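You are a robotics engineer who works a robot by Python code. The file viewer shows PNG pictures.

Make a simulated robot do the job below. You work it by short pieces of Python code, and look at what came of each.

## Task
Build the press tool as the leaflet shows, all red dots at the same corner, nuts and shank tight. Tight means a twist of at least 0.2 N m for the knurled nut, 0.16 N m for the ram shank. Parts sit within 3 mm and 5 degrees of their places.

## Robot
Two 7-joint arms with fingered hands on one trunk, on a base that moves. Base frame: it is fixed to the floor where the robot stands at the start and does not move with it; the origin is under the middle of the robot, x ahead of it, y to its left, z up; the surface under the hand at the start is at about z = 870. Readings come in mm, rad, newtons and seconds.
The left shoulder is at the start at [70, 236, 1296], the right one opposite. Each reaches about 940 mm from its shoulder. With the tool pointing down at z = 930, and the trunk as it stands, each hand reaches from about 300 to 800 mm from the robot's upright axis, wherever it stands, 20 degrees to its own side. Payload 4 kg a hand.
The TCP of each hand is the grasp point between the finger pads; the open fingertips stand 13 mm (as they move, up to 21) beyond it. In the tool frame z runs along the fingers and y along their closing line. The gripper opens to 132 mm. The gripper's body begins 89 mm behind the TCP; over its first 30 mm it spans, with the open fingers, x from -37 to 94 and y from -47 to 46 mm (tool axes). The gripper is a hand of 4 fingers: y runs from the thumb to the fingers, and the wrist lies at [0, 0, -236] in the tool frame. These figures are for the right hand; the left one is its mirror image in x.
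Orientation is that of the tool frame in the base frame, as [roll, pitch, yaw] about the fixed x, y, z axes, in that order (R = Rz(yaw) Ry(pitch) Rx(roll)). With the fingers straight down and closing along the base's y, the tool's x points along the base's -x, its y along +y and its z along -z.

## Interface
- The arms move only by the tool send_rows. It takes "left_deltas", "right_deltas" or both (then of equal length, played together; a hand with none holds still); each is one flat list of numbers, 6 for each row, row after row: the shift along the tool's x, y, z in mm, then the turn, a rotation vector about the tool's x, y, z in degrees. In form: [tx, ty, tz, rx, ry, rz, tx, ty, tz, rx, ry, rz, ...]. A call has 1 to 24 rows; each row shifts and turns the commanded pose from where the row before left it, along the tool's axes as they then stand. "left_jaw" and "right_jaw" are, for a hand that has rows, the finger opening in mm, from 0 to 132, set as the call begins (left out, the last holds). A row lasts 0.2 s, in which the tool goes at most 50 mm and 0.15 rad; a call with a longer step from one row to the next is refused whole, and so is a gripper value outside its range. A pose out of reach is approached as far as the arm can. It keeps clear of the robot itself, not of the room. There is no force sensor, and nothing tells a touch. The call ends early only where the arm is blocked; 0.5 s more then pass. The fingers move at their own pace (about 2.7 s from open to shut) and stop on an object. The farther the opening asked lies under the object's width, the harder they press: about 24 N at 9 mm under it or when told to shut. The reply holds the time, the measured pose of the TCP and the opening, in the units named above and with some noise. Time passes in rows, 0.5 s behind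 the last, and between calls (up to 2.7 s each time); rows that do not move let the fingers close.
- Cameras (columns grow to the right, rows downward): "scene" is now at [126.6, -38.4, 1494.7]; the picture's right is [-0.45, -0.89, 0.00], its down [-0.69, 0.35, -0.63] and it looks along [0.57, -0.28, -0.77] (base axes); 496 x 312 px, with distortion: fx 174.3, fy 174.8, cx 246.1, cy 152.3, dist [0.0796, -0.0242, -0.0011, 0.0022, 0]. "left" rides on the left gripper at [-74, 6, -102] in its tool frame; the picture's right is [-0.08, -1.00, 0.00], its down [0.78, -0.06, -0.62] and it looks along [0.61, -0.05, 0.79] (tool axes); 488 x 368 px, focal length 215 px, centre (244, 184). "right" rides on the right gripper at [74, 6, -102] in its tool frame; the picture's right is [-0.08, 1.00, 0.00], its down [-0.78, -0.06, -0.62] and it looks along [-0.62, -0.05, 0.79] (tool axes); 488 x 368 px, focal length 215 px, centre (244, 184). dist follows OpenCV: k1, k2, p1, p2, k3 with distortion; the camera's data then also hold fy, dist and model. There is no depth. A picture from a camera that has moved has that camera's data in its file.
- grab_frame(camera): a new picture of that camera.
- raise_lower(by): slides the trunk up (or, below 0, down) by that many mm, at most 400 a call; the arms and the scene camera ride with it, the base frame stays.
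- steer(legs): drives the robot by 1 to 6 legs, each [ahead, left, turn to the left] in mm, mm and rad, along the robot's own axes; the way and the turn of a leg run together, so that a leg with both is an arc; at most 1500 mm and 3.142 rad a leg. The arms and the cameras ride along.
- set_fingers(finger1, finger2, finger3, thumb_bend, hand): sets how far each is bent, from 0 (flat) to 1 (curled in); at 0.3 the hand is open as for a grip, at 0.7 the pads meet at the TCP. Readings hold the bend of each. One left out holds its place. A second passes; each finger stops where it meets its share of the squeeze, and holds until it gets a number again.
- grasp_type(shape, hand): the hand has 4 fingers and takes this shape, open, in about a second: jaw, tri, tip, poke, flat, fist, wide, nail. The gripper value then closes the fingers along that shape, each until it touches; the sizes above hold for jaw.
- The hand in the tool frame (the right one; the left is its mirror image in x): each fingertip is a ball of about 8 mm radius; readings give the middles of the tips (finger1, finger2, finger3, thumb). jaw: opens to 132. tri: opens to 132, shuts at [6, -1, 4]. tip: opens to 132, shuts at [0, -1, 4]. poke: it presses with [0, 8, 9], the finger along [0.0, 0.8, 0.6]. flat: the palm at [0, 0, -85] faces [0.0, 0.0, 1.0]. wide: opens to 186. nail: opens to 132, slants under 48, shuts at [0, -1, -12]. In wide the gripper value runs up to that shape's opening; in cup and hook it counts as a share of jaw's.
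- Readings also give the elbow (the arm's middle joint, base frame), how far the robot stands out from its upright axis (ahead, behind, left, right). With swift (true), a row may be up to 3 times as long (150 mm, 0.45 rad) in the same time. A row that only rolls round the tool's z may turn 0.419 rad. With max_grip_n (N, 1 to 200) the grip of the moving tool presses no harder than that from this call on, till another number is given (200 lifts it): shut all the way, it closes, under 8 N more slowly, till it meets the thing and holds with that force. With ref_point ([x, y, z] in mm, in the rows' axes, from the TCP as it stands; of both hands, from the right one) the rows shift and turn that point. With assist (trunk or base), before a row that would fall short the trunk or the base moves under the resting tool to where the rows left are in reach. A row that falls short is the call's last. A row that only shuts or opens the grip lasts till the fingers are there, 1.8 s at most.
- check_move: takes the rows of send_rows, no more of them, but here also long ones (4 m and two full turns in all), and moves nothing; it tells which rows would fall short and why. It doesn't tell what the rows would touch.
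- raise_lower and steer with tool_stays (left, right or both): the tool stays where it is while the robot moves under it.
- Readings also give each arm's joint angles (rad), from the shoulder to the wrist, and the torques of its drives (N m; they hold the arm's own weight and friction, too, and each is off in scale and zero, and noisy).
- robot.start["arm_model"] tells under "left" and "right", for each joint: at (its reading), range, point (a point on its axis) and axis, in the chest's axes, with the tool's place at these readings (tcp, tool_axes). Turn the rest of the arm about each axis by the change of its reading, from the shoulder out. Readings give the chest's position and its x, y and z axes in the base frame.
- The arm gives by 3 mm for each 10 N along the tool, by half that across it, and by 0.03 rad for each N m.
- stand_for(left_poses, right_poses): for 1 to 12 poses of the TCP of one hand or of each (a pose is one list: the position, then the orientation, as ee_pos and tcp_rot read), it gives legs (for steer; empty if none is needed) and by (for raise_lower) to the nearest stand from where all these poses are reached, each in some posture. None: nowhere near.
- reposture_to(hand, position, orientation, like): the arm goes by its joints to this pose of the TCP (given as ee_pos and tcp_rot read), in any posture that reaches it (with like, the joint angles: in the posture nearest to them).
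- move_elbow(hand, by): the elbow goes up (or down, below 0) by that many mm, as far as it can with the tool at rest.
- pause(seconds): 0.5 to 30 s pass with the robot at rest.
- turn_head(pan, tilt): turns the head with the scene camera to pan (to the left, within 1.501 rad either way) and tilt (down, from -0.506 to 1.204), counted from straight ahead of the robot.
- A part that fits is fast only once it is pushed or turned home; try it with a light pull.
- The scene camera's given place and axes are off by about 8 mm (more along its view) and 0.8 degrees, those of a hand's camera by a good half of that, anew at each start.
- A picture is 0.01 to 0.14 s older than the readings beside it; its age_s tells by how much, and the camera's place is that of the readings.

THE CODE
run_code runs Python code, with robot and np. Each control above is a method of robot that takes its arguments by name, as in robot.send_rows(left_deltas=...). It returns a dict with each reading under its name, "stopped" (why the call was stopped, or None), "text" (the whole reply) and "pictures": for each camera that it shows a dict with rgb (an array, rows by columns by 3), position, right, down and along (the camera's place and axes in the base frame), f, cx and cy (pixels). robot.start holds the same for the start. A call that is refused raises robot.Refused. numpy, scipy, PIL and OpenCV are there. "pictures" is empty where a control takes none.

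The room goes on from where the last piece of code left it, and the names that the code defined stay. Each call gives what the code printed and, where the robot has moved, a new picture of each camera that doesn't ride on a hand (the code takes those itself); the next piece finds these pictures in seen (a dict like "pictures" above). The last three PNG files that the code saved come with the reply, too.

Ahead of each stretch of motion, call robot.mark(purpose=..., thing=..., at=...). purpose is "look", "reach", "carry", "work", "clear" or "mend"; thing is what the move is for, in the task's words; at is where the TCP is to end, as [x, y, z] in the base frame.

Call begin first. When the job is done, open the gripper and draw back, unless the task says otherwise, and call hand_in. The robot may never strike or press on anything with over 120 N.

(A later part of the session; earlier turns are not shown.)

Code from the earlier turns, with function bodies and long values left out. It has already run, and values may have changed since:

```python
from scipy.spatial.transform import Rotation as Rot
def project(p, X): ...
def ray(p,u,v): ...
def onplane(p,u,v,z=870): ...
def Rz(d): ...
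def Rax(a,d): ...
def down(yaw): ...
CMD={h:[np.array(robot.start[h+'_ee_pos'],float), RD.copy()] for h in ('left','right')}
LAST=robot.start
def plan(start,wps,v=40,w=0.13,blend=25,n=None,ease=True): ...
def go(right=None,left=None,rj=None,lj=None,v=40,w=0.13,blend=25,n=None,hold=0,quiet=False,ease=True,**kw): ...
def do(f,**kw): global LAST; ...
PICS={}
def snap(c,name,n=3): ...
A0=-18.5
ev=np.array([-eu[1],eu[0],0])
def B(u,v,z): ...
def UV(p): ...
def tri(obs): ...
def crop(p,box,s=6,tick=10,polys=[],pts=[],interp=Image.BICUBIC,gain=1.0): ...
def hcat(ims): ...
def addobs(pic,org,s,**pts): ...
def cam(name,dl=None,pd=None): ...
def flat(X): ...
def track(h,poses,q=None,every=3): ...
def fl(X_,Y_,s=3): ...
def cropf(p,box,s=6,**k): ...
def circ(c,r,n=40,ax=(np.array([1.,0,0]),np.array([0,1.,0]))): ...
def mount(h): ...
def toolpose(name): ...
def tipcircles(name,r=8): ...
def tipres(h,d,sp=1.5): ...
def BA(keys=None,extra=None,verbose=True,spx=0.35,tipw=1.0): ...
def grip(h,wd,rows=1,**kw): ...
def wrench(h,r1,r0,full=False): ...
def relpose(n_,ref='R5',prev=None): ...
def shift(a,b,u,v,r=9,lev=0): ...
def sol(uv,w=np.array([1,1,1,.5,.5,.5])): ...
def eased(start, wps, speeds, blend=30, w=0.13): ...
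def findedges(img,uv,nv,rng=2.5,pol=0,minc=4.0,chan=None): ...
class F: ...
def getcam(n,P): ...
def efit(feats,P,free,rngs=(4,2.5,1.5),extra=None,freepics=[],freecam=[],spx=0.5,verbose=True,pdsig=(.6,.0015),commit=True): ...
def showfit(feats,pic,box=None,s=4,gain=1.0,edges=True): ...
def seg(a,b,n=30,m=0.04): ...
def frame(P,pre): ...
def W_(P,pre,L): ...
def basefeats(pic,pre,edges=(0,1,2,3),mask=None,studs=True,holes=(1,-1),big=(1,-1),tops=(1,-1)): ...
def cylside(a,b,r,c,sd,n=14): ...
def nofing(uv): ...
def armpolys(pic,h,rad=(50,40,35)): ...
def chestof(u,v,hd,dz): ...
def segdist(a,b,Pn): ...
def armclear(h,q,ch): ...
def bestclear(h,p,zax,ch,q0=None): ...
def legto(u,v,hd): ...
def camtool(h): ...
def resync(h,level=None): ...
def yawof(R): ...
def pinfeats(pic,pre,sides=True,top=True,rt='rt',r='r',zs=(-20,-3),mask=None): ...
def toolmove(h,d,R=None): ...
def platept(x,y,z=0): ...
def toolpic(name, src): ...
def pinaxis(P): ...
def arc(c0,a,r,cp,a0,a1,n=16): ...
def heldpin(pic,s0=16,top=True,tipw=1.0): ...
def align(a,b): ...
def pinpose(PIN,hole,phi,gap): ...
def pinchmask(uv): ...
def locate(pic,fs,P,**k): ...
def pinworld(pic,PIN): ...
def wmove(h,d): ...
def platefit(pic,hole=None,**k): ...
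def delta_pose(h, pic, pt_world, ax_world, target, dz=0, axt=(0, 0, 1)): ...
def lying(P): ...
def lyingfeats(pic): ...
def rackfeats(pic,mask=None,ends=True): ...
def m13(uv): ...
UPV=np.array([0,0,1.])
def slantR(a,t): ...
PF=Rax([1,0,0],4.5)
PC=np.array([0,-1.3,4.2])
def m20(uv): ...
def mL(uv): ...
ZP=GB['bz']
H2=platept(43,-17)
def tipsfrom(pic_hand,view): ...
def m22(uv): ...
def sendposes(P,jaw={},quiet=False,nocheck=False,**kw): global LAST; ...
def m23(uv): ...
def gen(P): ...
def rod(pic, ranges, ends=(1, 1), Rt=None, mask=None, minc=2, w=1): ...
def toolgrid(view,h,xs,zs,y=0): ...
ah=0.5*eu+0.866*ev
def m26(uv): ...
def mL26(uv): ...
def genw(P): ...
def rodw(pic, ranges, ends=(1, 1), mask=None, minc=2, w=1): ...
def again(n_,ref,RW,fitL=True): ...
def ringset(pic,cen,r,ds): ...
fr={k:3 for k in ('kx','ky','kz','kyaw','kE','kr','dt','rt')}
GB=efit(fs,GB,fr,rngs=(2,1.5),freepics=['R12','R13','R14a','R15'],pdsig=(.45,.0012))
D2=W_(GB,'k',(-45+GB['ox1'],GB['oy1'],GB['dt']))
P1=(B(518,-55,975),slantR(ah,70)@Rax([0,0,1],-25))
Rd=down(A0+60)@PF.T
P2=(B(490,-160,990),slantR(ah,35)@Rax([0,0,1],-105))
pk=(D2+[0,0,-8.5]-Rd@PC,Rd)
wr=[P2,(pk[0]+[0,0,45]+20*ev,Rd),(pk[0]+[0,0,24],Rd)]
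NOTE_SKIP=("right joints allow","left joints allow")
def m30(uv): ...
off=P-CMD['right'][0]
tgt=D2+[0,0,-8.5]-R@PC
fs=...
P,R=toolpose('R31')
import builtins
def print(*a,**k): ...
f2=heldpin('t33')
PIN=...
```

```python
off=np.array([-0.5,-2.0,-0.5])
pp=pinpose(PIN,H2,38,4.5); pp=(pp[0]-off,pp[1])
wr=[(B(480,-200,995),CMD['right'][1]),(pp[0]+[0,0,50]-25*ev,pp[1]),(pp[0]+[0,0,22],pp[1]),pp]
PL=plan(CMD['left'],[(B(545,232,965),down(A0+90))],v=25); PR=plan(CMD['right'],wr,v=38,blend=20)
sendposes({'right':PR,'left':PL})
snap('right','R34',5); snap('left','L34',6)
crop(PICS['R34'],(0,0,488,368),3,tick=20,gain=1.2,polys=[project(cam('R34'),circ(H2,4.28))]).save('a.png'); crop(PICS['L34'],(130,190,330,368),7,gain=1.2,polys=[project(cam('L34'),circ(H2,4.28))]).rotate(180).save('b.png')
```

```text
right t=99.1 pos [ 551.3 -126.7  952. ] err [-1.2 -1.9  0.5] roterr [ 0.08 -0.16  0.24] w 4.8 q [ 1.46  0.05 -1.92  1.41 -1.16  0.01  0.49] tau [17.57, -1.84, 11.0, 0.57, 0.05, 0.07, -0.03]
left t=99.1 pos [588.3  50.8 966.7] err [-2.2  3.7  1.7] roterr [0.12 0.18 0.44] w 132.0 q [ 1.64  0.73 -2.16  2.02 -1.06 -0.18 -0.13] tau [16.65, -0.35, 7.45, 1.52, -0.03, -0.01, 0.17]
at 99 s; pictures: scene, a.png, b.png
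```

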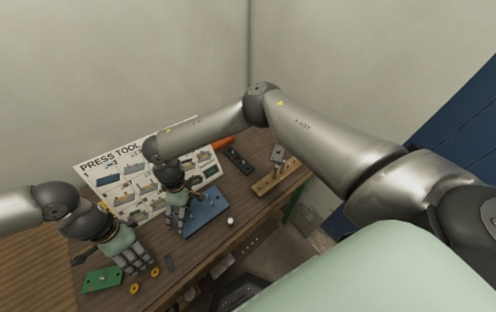

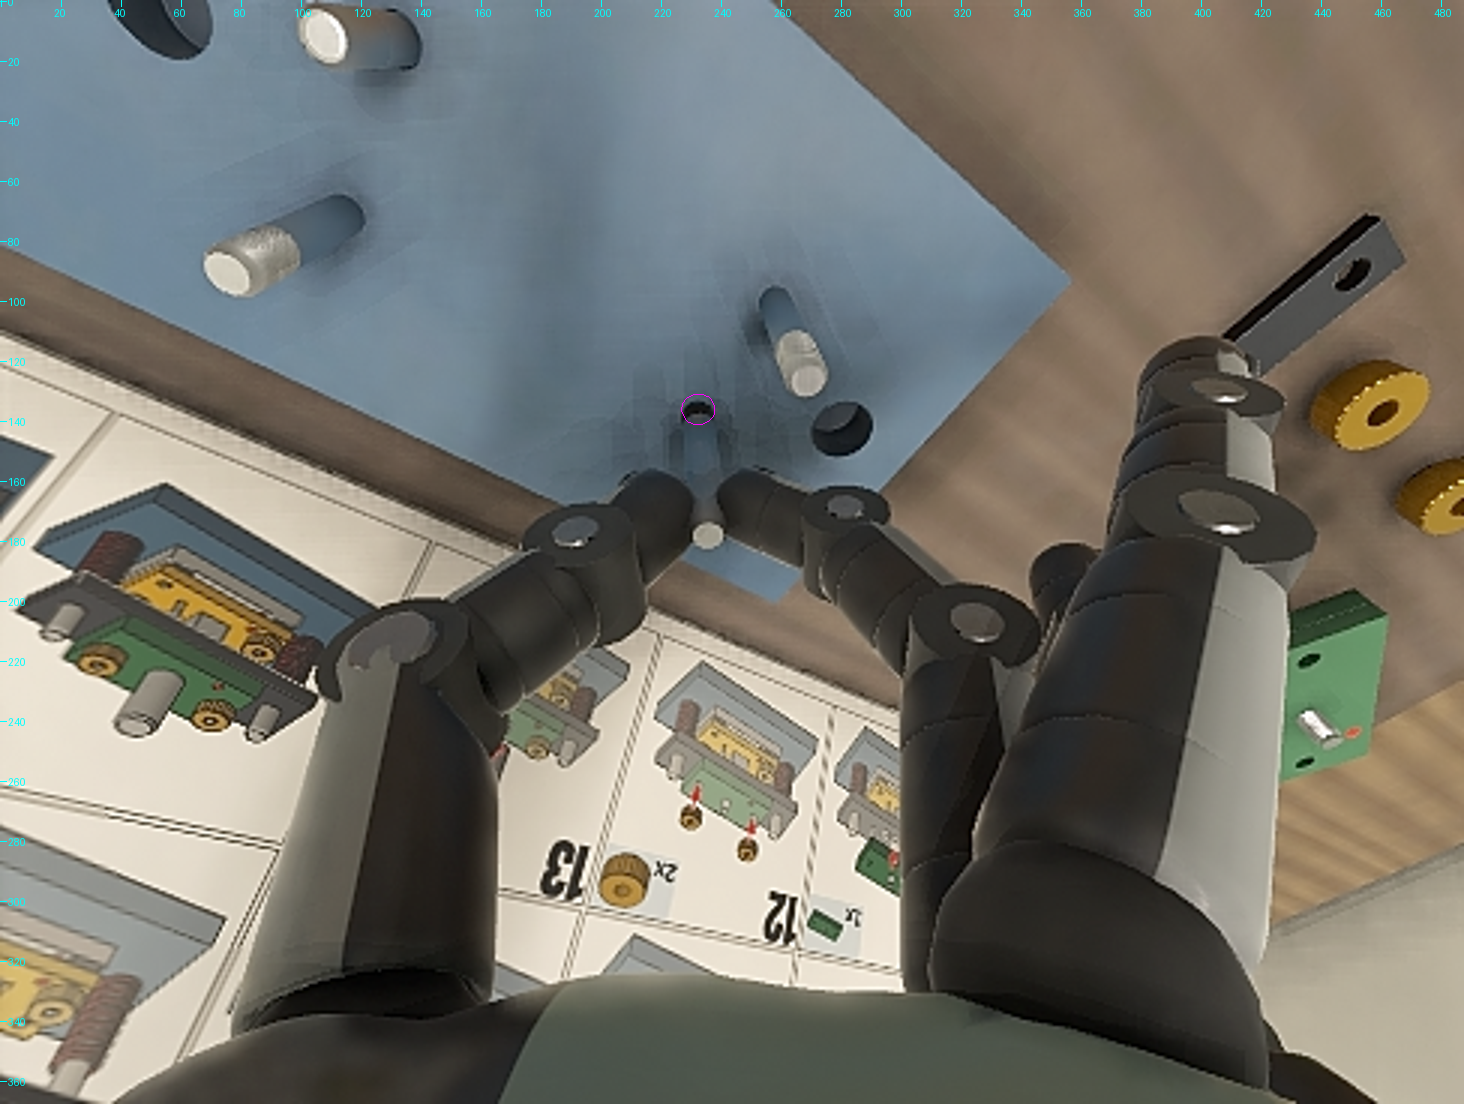

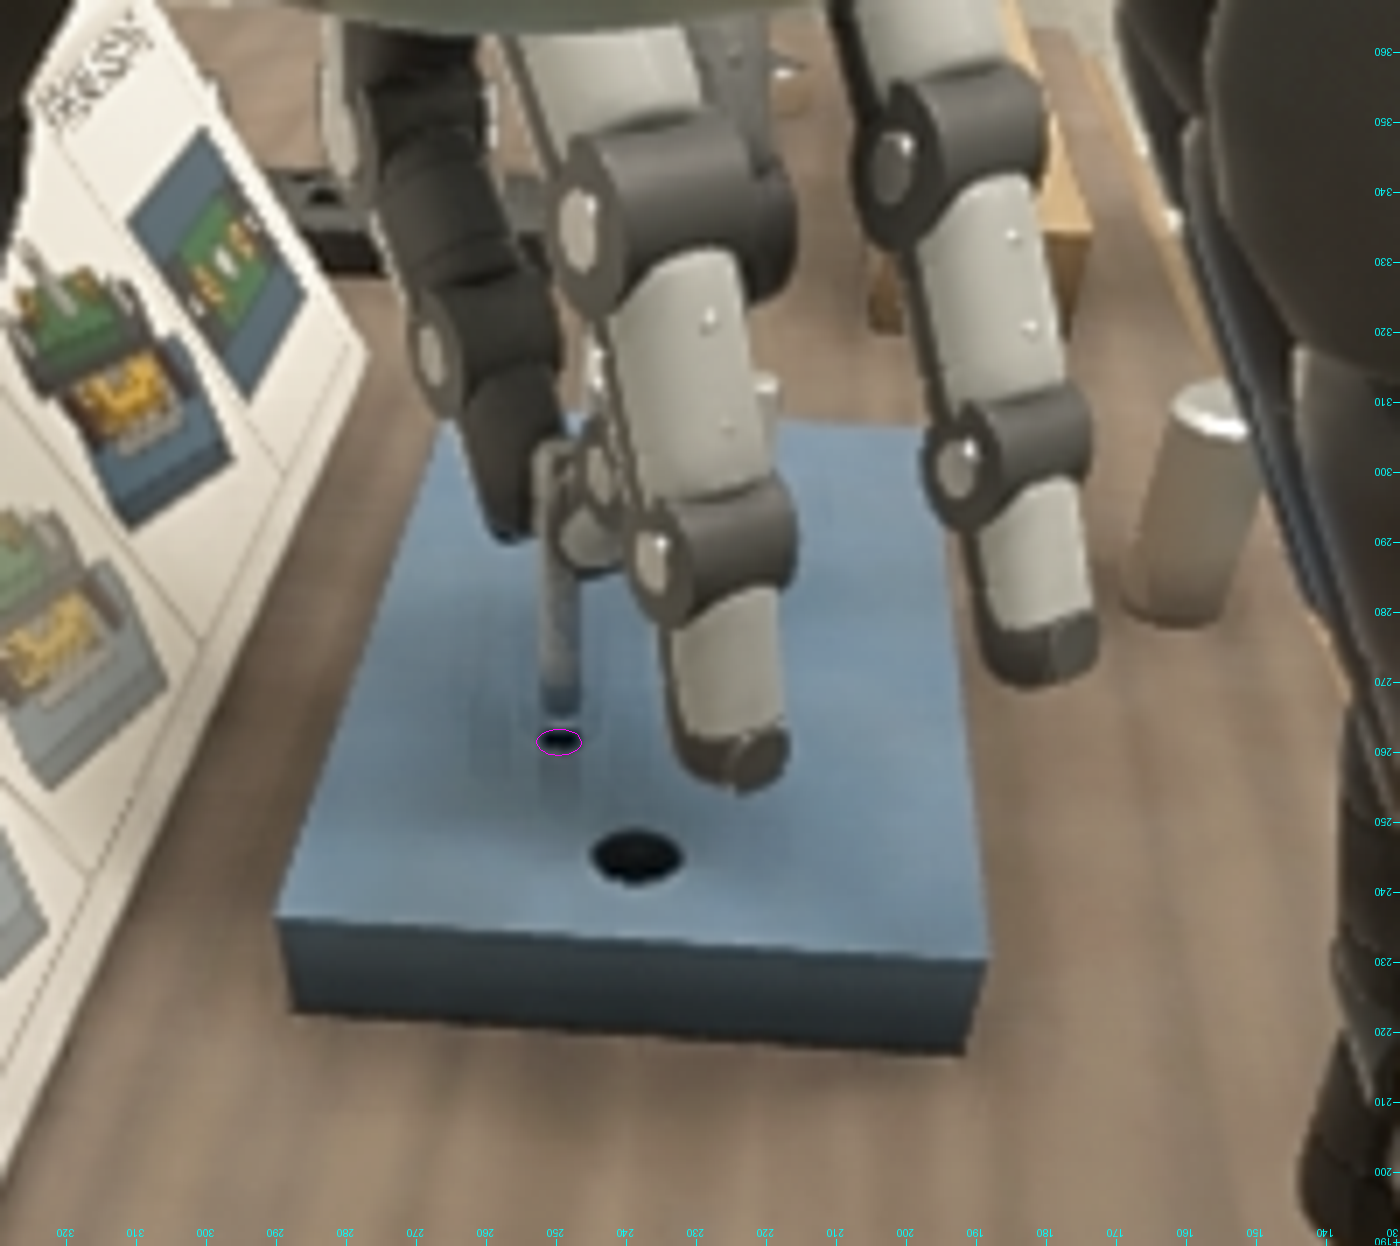

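```python
def m34(uv):
    u,v=uv.T; return (v<155)&(u<375)|((u>222)&(u<268)&(v>186)&(v<205))
fs=basefeats('R34','b',mask=m34,holes=(),studs=False); fs.append(F('R34',lambda P,c:arc(W_(P,'b',(43,-17,0)),UPV,P['dr'],c,-60,60))); locate('R34',fs,GB)
def mL34(uv):
    u,v=uv.T; return mL(uv)&((v<290)&(u>194)|(v<262))
fl_=basefeats('L34','b',mask=mL34,holes=(1,),big=(1,),studs=False); locate('L34',fl_,GB)
tipw,aw=pinworld('R34',PIN); print('pred',tipw-H2,np.degrees(aw[:2]))
RW=dict(x=tipw[0],y=tipw[1],z=tipw[2],tx=np.degrees(aw[0]/aw[2]),ty=np.degrees(aw[1]/aw[2]),len=47,r=4,rt=3,ch=1.3)
f2=rodw('R34',[(2,24)],ends=(1,0))+[F('R34',lambda P,c:arc(genw(P)[0]+P['len']*genw(P)[1],genw(P)[1],P['rt'],c,0,360,29),pol=1)]+rodw('L34',[(3,28)],ends=(1,0),minc=1.2)
RW=efit(f2,RW,dict(x=1,y=1,z=1,tx=1,ty=1),rngs=(2,1.5,1.2))
print('tip-hole',genw(RW)[0]-H2, 'off',toolpose('R34')[0]-CMD['right'][0])
hcat([showfit(f2,'R34',s=9,gain=1.2),showfit(f2,'L34',s=11,gain=1.2).rotate(180),showfit(fl_,'L34',s=4)]).save('a.png')
```

```text
R34 [-1.62 -0.14 -0.38] [-0.06  0.    0.  ]
  med|r| {'R34': 0.09}

  L34 [ 0.32  0.63 -0.14] [-0.01  0.03  0.06]
  med|r| {'L34': 0.2}
pred [-0.05  0.09  5.28] [0.24 0.01]
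x=552.43(0.15) y=-126.93(0.13) z=908.96(0.34) tx=0.17(0.30) ty=0.10(0.22)
  med|r| {'L34': 0.15, 'R34': 0.12}
tip-hole [0.02 0.12 5.21] off [-0.73 -1.92  0.27]
at 99 s; pictures: a.png
```

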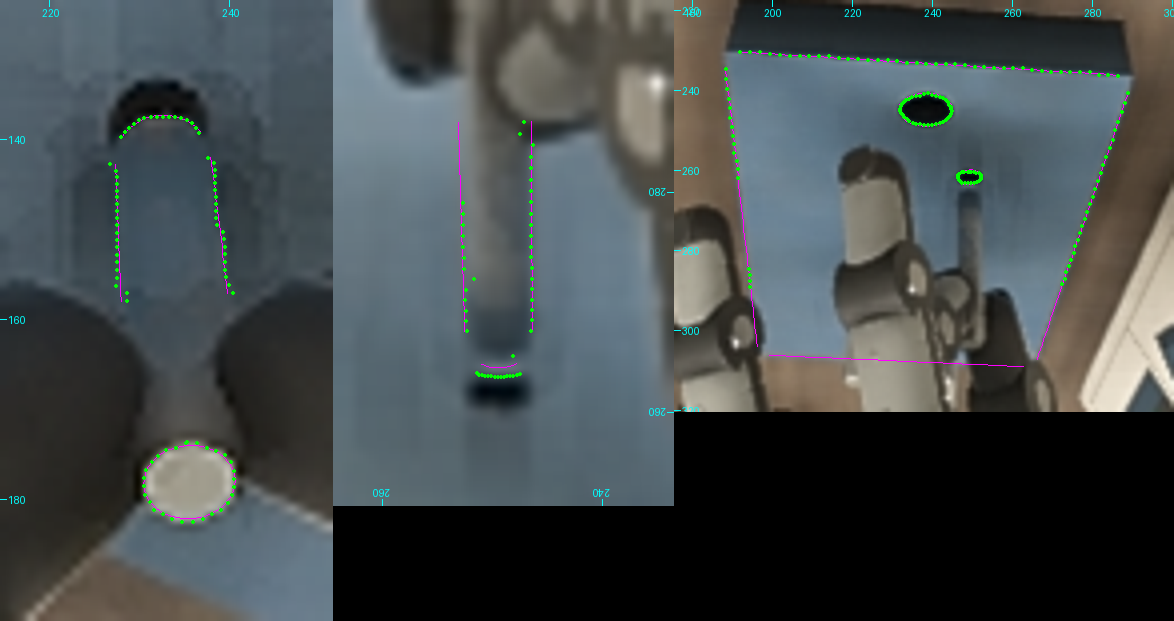

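```python
robot.mark(purpose='work',thing='dowel pin',at=(CMD['right'][0]+[0,0,-23]).round().tolist())
go(right=[wmove('right',[0,-0.1,-9.5])],v=3)
snap('right','R35',3)
fs=basefeats('R35','b',mask=m34,holes=(),studs=False); locate('R35',fs,GB)
print(pinworld('R35',PIN)[0]-H2,'off',toolpose('R35')[0]-CMD['right'][0],'top shift',shift(PICS['R34']['rgb'],PICS['R35']['rgb'],235.5,178,r=5))
crop(PICS['R35'],(205,120,265,195),8,gain=1.4,polys=[project(cam('R35'),circ(H2,4.28))]).save('a.png')
```

```text
right t=100.1 pos [ 551.5 -126.1  943. ] err [-1.  -1.2  1. ] roterr [ 0.08 -0.16  0.24] w 4.8 q [ 1.44  0.05 -1.93  1.39 -1.15  0.    0.48] tau [17.22, -1.7, 11.14, 0.52, 0.1, 0.03, -0.06]

  R35 [-1.08 -0.76 -0.12] [-0.04 -0.05 -0.03]
  med|r| {'R35': 0.1}
Traceback (most recent call last):
  File "code83", line 6, in <module>
    print(pinworld('R35',PIN)[0]-H2,'off',toolpose('R35')[0]-CMD['right'][0],'top shift',shift(PICS['R34']['rgb'],PICS['R35']['rgb'],235.5,178,r=5))
    ~~~~~^^^^^^^^^^^^^^^^^^^^^^^^^^^^^^^^^^^^^^^^^^^^^^^^^^^^^^^^^^^^^^^^^^^^^^^^^^^^^^^^^^^^^^^^^^^^^^^^^^^^^^^^^^^^^^^^^^^^^^^^^^^^^^^^^^^^^^^^^^^
  File "code80", line 4, in print
    if a and a[0]=='NOTE':
             ^^^^^^^^^^^^
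ValueError: The truth value of an array with more than one element is ambiguous. Use a.any() or a.all()
at 100 s; pictures: scene
```

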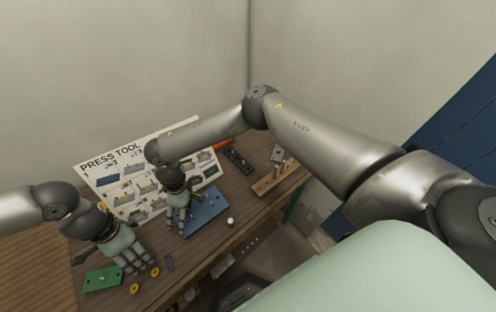

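```python
def print(*a,**k):
    if a and isinstance(a[0],str) and a[0]=='NOTE':
        ex=[l for l in a[1] if not l.startswith(NOTE_SKIP)]
        if not ex: return
        a=('NOTE',ex)
    builtins.print(*a,**k)
print(pinworld('R35',PIN)[0]-H2,'off',toolpose('R35')[0]-CMD['right'][0],'top shift',shift(PICS['R34']['rgb'],PICS['R35']['rgb'],235.5,178,r=5))
crop(PICS['R35'],(205,120,265,195),8,gain=1.4,polys=[project(cam('R35'),circ(H2,4.28))]).save('a.png')
```

```text
[-0.49  0.09 -4.55] off [-1.15 -1.88 -0.05] top shift [ 0.01 -0.28]
at 100 s; pictures: a.png
```

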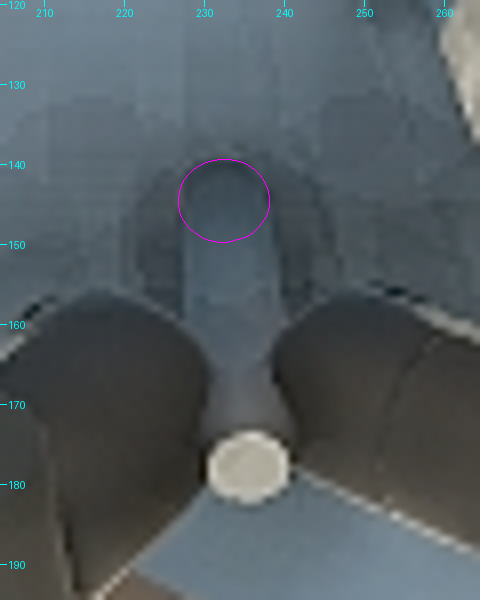

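```python
go(right=[wmove('right',[0.3,0,-15.5])],v=4.5)
def st(n_,ref='R34'):
    snap('right',n_,3); fs=basefeats(n_,'b',mask=m34,holes=(),studs=False); locate(n_,fs,GB,verbose=False)
    c=cam(n_); q=np.array([235.5,178])+shift(PICS[ref]['rgb'],PICS[n_]['rgb'],235.5,178,r=5)
    w_=ray(c,*q); o=c['position']; s_=((H2-o)[:2]@w_[:2])/(w_[:2]@w_[:2])
    print(n_,'rigid tip',pinworld(n_,PIN)[0]-H2,'off',toolpose(n_)[0]-CMD['right'][0],'top px',q,'top above plate',(o+s_*w_)[2]-ZP)
st('R36')
go(right=[wmove('right',[0,0,6.5])],v=3.5); st('R37')
```

```text
right t=101.2 pos [ 551.3 -126.9  928.4] err [-1.5 -2.   1.9] roterr [ 0.01 -0.31  0.19] w 5.5 q [ 1.42  0.04 -1.94  1.36 -1.13 -0.    0.46] tau [15.51, -1.82, 8.8, 0.57, -0.06, 0.06, -0.04]
R36 rigid tip [  0.09  -0.01 -17.81] off [-0.93 -1.89  2.19] top px [236.5  179.18] top above plate 30.62481947334561
right t=102.2 pos [ 551.4 -126.8  934. ] err [-1.4 -1.9  1. ] roterr [ 0.15 -0.19  0.24] w 5.5 q [ 1.42  0.04 -1.94  1.37 -1.14 -0.    0.47] tau [17.65, -1.05, 11.02, 0.37, 0.02, 0.06, -0.03]
R37 rigid tip [ -0.04   0.21 -13.68] off [-1.05 -1.68 -0.18] top px [236.78 177.99] top above plate 33.563811612333666
at 102 s; pictures: scene
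```

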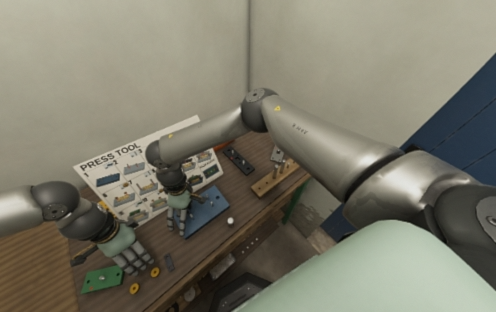

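```python
go(right=[wmove('right',[0,0,-6.5])],v=3.5)
robot.mark(purpose='clear',thing='dowel pin',at=(CMD['right'][0]+[0,0,60]).round().tolist())
grip('right',18,rows=1,max_grip_n=200)
# die plate from earlier pictures
hcat([crop(PICS['R0'],(75,0,200,60),6),crop(PICS['S4'],(335,145,375,180),12)]).save('a.png')
c=cam('R0')
for k,(a_,b_) in dict(A=(338,153),B=(569,52),hole1=(343,113),dot=(378,107),hole2=(528,32),hole3=(285,12),p1=(468,23)).items(): print(k,UV(onplane(c,a_/3-.5,b_/3-.5,896)))
```

```text
right t=103.1 pos [ 552.  -127.   929.3] err [-0.8 -2.1  2.8] roterr [ 0.19 -0.3   0.24] w 5.6 q [ 1.42  0.04 -1.94  1.36 -1.13 -0.    0.46] tau [15.41, -1.36, 8.48, 0.68, -0.02, -0.13, 0.0]
right t=104.6 pos [ 551.4 -125.7  926.7] err [-1.4 -0.8  0.2] roterr [ 0.15 -0.19  0.24] w 17.7 q [ 1.41  0.04 -1.94  1.36 -1.13 -0.01  0.46] tau [17.46, -1.77, 10.92, 0.8, 0.14, 0.04, -0.01]
A [ 619.18 -484.06  896.  ]
B [ 560.04 -391.31  896.  ]
hole1 [ 603.58 -480.38  896.  ]
dot [ 597.79 -466.11  896.  ]
hole2 [ 557.81 -407.41  896.  ]
hole3 [ 575.01 -498.36  896.  ]
p1 [ 560.85 -430.12  896.  ]
at 105 s; pictures: scene, a.png
```

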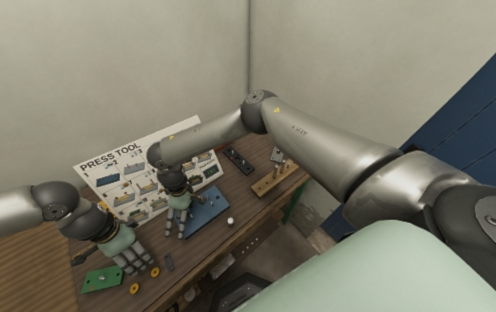

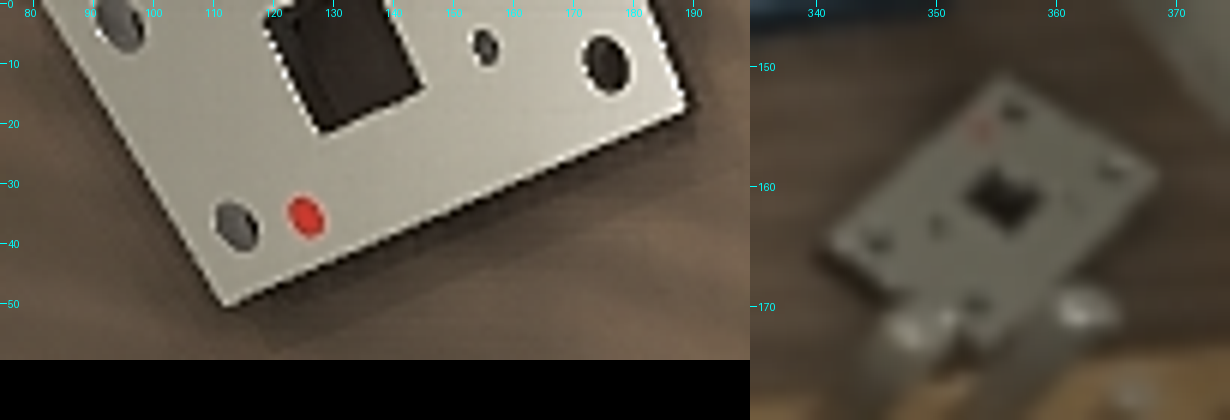

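```python
go(right=[wmove('right',[0,0,35]),(B(555,10,990),down(A0+25))],v=30,blend=15)
DIE=B(566,-452.7,896)
robot.mark(purpose='reach',thing='die plate',at=DIE.round().tolist())
r=do(robot.grasp_type,shape='jaw',hand='right')
Rg=down(A0-57.5)
wr=[(B(555,-250,1010),down(A0-25)),(B(566,-440,990),Rg),(DIE+[0,0,55],Rg)]
track('right',plan(CMD['right'],wr),every=5)
go(right=wr,rj=76,blend=40,v=45)
print(LAST['right_fingertips'])
snap('right','R38',4); crop(PICS['R38'],(0,0,488,368),3,tick=20,polys=tipcircles('R38')).save('a.png')
```

```text
right t=106.0 pos [ 528.7 -169.   990.9] err [-0.8 -2.4  0.9] roterr [0.3  0.21 0.24] w 17.7 q [ 1.54  0.17 -1.88  1.6  -1.26 -0.04  0.78] tau [16.89, -0.62, 11.19, 0.45, -0.01, 0.08, -0.04]
0 [555.  -6. 991.] err 0.0 [ 1.54  0.21 -1.88  1.62 -1.26 -0.04  0.82] m 0.21 elbow [ 437. -247. 1393.]
5 [ 555. -181. 1005.] err 0.0 [ 1.56  0.62 -1.86  1.71 -1.28 -0.05  1.08] m 0.19 elbow [ 364. -372. 1402.]
10 [ 562. -365.  998.] err 0.0 [ 1.55  0.87 -1.87  1.43 -1.25  0.03  1.15] m 0.21 elbow [ 300. -426. 1399.]
14 [ 566. -453.  951.] err 0.0 [ 1.45  0.84 -1.91  1.09 -1.16  0.12  1.09] m 0.31 elbow [ 306. -420. 1373.]
right t=110.9 pos [ 392.2 -611.9  950.2] err [-0.9 -3.  -0.8] roterr [0.21 0.09 0.05] w 77.0 q [ 1.43  0.84 -1.88  1.07 -1.16  0.11  1.07] tau [17.25, 2.54, 9.57, -0.44, 0.04, -0.12, 0.01]
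[[23.0, 46.2, 6.3], [0.3, 45.4, 5.0], [-22.3, 46.1, 4.6], [0.5, -47.7, 3.9]]
at 111 s; pictures: scene, a.png
```

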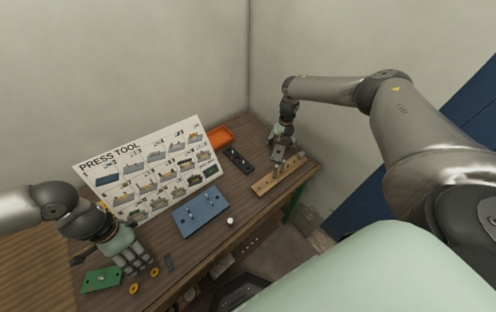

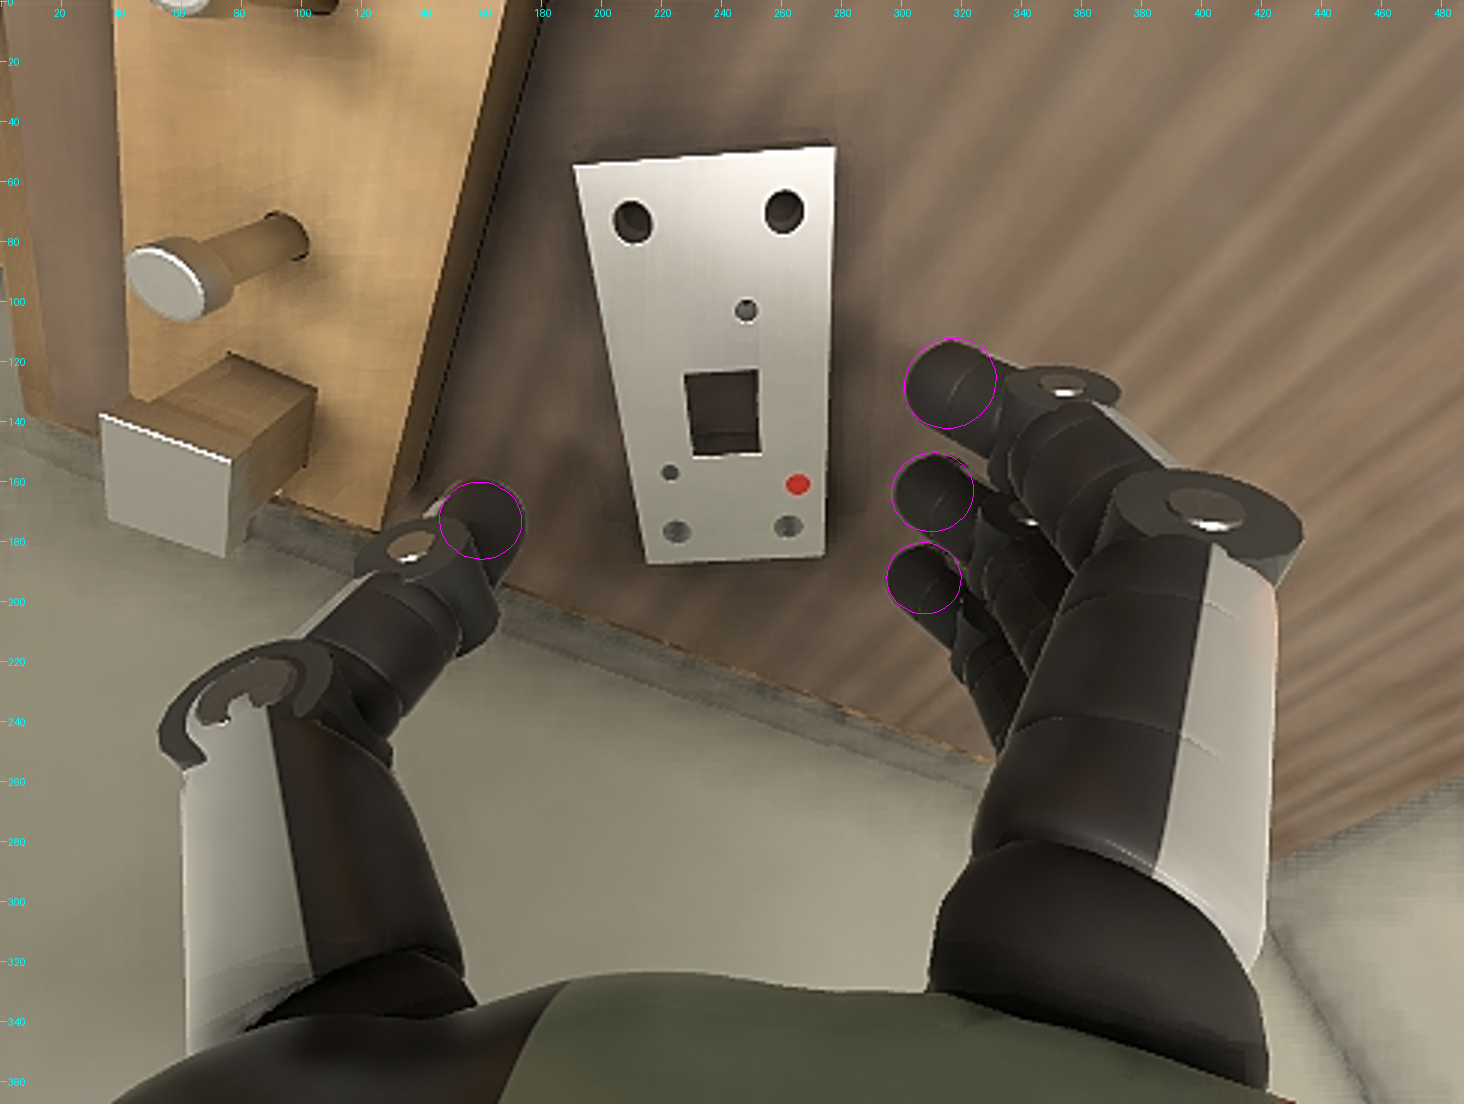

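```python
def rectfeats(pic,pre,L,Wd,edges=(0,1,2,3),mask=None,w=0.6,c0=(0,0),z=0,**k):
    g=lambda P,n: P[n] if isinstance(n,str) else n
    cs=lambda P:[(g(P,c0[0])+sx*g(P,L)/2,g(P,c0[1])+sy*g(P,Wd)/2,g(P,z)) for sx,sy in((-1,-1),(1,-1),(1,1),(-1,1))]
    return [F(pic,lambda P,c,i=i:W_(P,pre,seg(cs(P)[i],cs(P)[(i+1)%4],36,0.07)),mask,w=w,**k) for i in edges]
def holefeats(pic,pre,holes,mask=None,n=28,z=0,**k):
    g=lambda P,n: P[n] if isinstance(n,str) else n
    return [F(pic,lambda P,c,h=h:W_(P,pre,circ((g(P,h[0]),g(P,h[1]),g(P,z)),g(P,h[2]),n)),mask,**k) for h in holes]
H4=[(-43,-17,'rs'),(43,17,'rs'),(-43,17,'rd'),(43,-17,'rd')]
c=cam('R38'); cs=np.array([onplane(c,a_/3-.5,b_/3-.5,896) for a_,b_ in((573,165),(835,146),(825,555),(647,564))]); ce=cs.mean(0); d=cs[0]+cs[1]-cs[2]-cs[3]
GD=dict(dx=ce[0],dy=ce[1],dz=896,dyaw=np.degrees(np.arctan2(d[1],d[0])),L=110,W=56,rs=4.5,rd=4.5,sx=-8,sy=0,sL=25,sW=20,p1x=22,p1y=-7,p2x=-22,p2y=17,rp=2.7)
for k,(a_,b_) in dict(p1=(746,310),p2=(670,472),dot=(798,484),s1=(685,373),s2=(757,370),s3=(760,453),s4=(695,457)).items(): print(k,Rz(-GD['dyaw'])@(onplane(c,a_/3-.5,b_/3-.5,896)-ce))
fs=rectfeats('R38','d','L','W')+holefeats('R38','d',H4,pol=-1)
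GD=efit(fs,GD,{k:4 for k in('dx','dy','dz','dyaw','L','W','rs','rd')})
print('thickness',GD['dz']-(ZP-22), 'off',toolpose('R38')[0]-CMD['right'][0])
showfit(fs,'R38',s=6).save('a.png')
```

```text
p1 [22.22 -7.44  0.  ]
p2 [-21.78  16.72   0.  ]
dot [-28.13 -19.88   0.  ]
s1 [7.31 9.15 0.  ]
s2 [ 6.92 -9.46  0.  ]
s3 [-17.27  -9.28   0.  ]
s4 [-17.38   9.07   0.  ]
dx=393.26(0.05) dy=-607.99(0.08) dz=896.43(0.23) dyaw=103.58(0.07) L=109.78(0.20) W=55.89(0.18) rs=4.32(0.06) rd=4.34(0.06)
  med|r| {'R38': 0.14}
thickness 14.676392924954712 off [-1.29 -1.59 -1.13]
at 111 s; pictures: a.png
```

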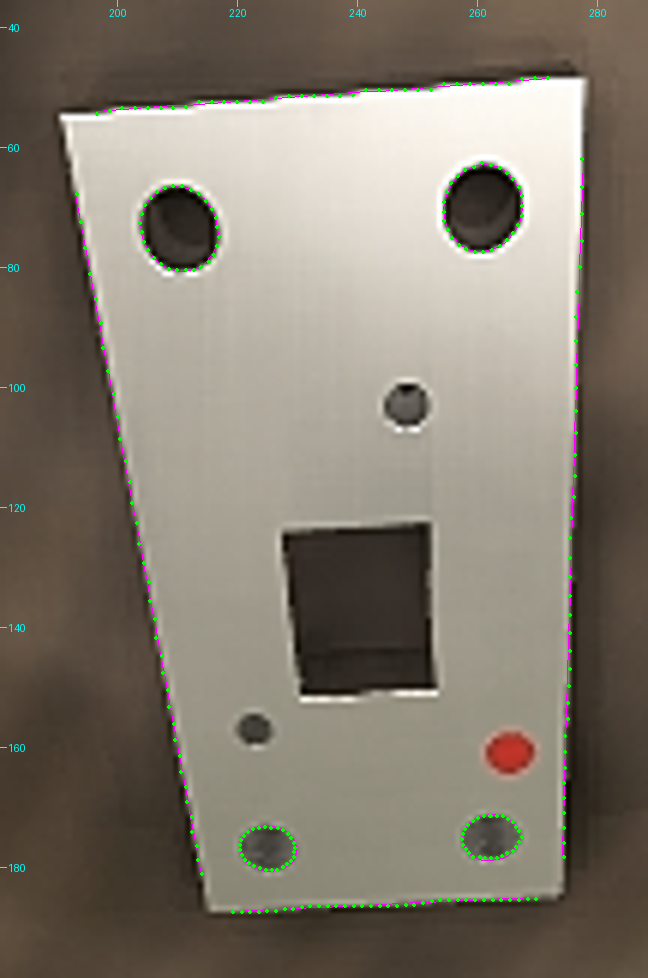

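```python
ZM=ZP-22
GD.update(L=110,W=56,rs=4.32,rd=4.32)
o,Rdie=frame(GD,'d'); Rg=down(GD['dyaw']-180)
off=np.array([-1.1,-2.0,-1.0])
g=np.r_[o[:2],ZM+14.5]+Rg@[0,1,0]-off
go(right=[(g+[0,0,15],Rg),(g,Rg)],v=14,rj=68,blend=5)
snap('right','R39',3)
def diefit(pic,G,free,mask=None,edges=(0,1,2,3),**k):
    fs=rectfeats(pic,'d','L','W',edges,mask)+holefeats(pic,'d',H4,mask,pol=-1); return efit(fs,G,free,**k),fs
def mjaw(uv):
    u,v=uv.T; return ~((u>285)&(v>105)&(v<215))&~((u<190)&(v>150)&(v<200))
_,fs=diefit('R39',GD,{},mjaw,freepics=['R39'],pdsig=(2,.002)); P,R=toolpose('R39'); print('off',P-CMD['right'][0],'die in tool',R.T@(o-P))
grip('right',30,rows=2); print(LAST['right_fingertips'])
snap('right','R40',3)
hcat([showfit(fs,'R39',box=(140,20,340,260),s=3),crop(PICS['R40'],(140,20,340,260),3)]).save('a.png')
```

```text
right t=112.4 pos [ 395.3 -607.3  896.2] err [-0.  -1.5 -1.1] roterr [0.26 0.16 0.07] w 67.5 q [ 1.32  0.76 -1.88  0.94 -1.08  0.13  1.04] tau [16.43, 3.96, 8.33, -0.55, 0.05, -0.09, 0.01]

  R39 [0.87 1.12 0.18] [ 0.06 -0.    0.11]
  med|r| {'R39': 0.15}
off [-0.5  -0.89 -0.48] die in tool [-0.94 -1.84  0.34]
right t=113.7 pos [ 394.7 -607.2  897.2] err [-0.6 -1.4 -0.1] roterr [ 0.38 -0.12 -0.11] w 50.8 q [ 1.32  0.77 -1.88  0.95 -1.07  0.13  1.05] tau [17.1, 3.84, 9.0, -0.38, 0.29, -0.06, -0.03]
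[[22.9, 32.7, 5.7], [0.1, 33.1, 5.1], [-23.2, 33.3, 3.9], [0.4, -35.1, 2.4]]
at 114 s; pictures: scene, a.png
```

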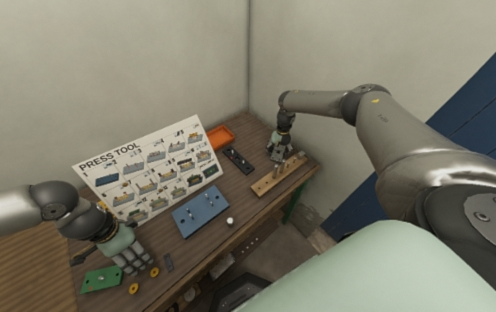

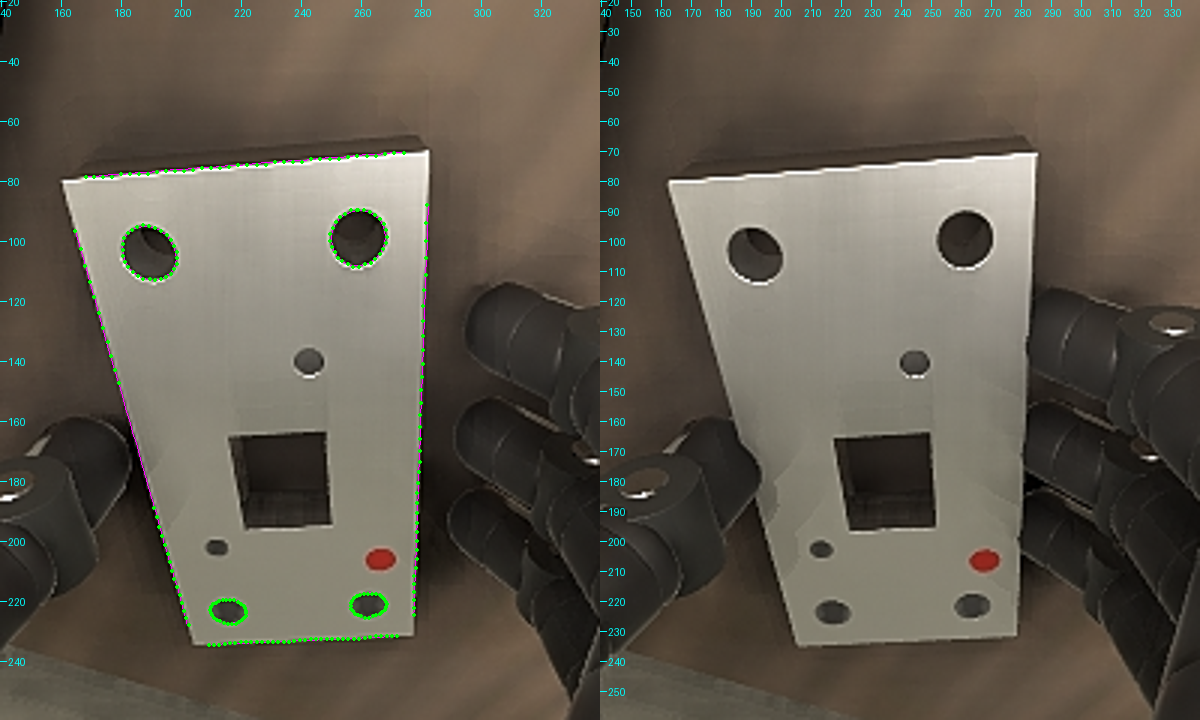

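```python
robot.mark(purpose='carry',thing='die plate',at=platept(0,0,14).round().tolist())
go(right=[wmove('right',[0,0,30])],v=10); print(LAST['right_fingertips'])
snap('right','R41',4); toolpic('t41','R41')
def frameT(P,pre):
    # part frame in the tool: z up = -tool z
    R=Rot.from_rotvec(np.radians([P[pre+'a'],P[pre+'b'],P[pre+'c']])).as_matrix()@P[pre+'R0']
    return np.array([P[pre+'x'],P[pre+'y'],P[pre+'z']]),R
_frame=frame
def frame(P,pre): return frameT(P,pre) if pre+'R0' in P else _frame(P,pre)
TD=dict(GD,dx=-0.9,dy=-1,dz=0.5,da=0,db=0,dc=0,dR0=np.diag([1.,-1,-1]))
def mdie(uv):
    u,v=uv.T; return ~((u>270)&(v>112)&(v<215)&(u>278-(v-112)*0.06))&~((u<196)&(v>155)&(v<200))
TD,fs=diefit('t41',TD,{k:3 for k in('dx','dy','dz','da','db','dc')},mdie)
showfit(fs,'t41',s=5).save('a.png')
```

```text
right t=115.0 pos [ 394.6 -608.9  926.1] err [-0.7 -3.1 -1.2] roterr [ 0.3  -0.02  0.01] w 50.3 q [ 1.41  0.81 -1.92  1.04 -1.11  0.13  1.09] tau [19.31, 1.97, 10.63, -1.45, 0.04, 0.04, -0.05]
[[22.9, 32.7, 5.7], [0.1, 33.1, 5.1], [-23.2, 33.3, 3.9], [0.4, -35.1, 2.4]]
dx=-1.15(0.08) dy=-0.75(0.05) dz=0.31(0.16) da=0.57(0.25) db=-0.49(0.14) dc=0.07(0.06)
  med|r| {'t41': 0.14}
at 115 s; pictures: scene, a.png
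```

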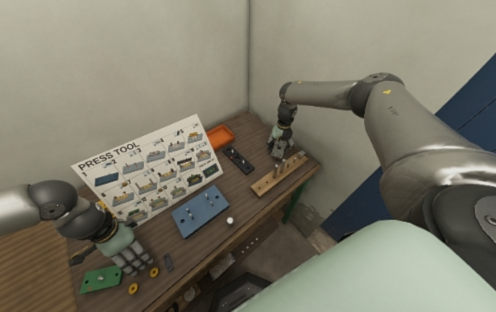

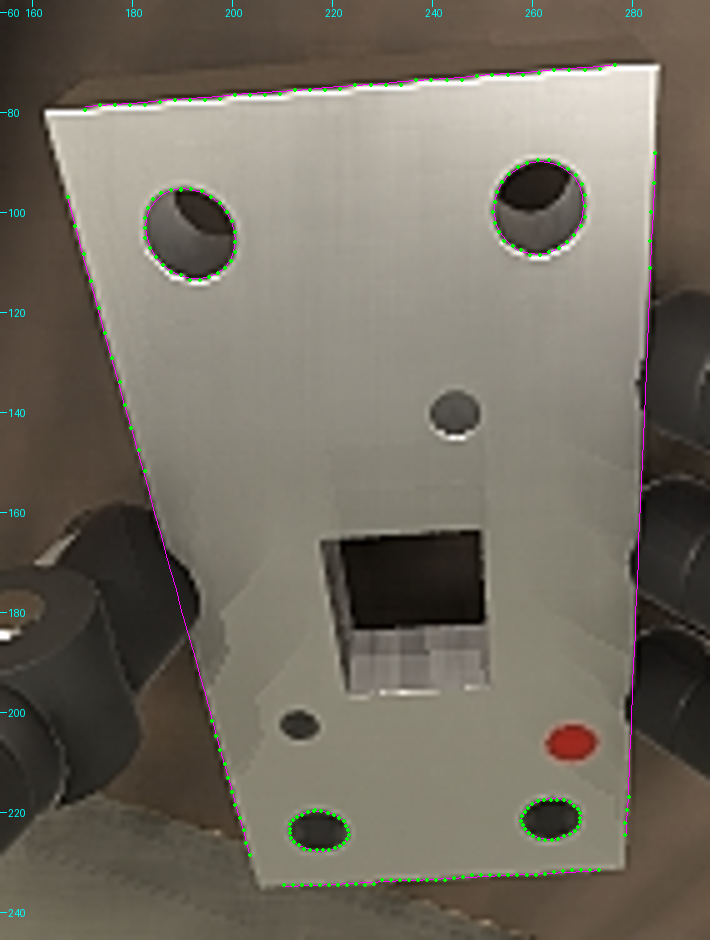

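```python
AYAW=GB['byaw']-180
def asm(x,y,z): return np.array([GB['bx'],GB['by'],ZP])+Rz(AYAW)@np.array([x,y,z],float)   # leaflet frame: x right, y away
def toolfor(T,pre,o_w,R_w):
    o_t,R_t=frame(T,pre); R=R_w@R_t.T; return (np.array(o_w)-R@o_t,R)
off=np.array([-0.9,-1.9,-1.8])
pp=toolfor(TD,'d',asm(0,0,43+4+14),Rz(AYAW)); pp=(pp[0]-off,pp[1])
wr=[(B(566,-440,965),down(A0-50)),(B(556,-200,982),down(A0+30)),(pp[0]+[0,0,12]-25*ev,pp[1]),pp]
go(right=wr,v=36,w=0.148,blend=25)
snap('right','R42',5); snap('left','L42',6)
crop(PICS['R42'],(0,0,488,368),3,tick=20).save('a.png'); crop(PICS['L42'],(130,190,330,368),7,gain=1.2).rotate(180).save('b.png')
```

```text
right t=120.0 pos [ 519.7 -163.6  967. ] err [-2.8 -2.2  0.1] roterr [ 0.15 -0.02  0.17] w 50.3 q [ 1.59  0.12 -2.04  1.62 -1.12  0.   -0.29] tau [18.64, 0.38, 12.65, 0.5, 0.05, -0.07, -0.03]
at 120 s; pictures: scene, a.png, b.png
```

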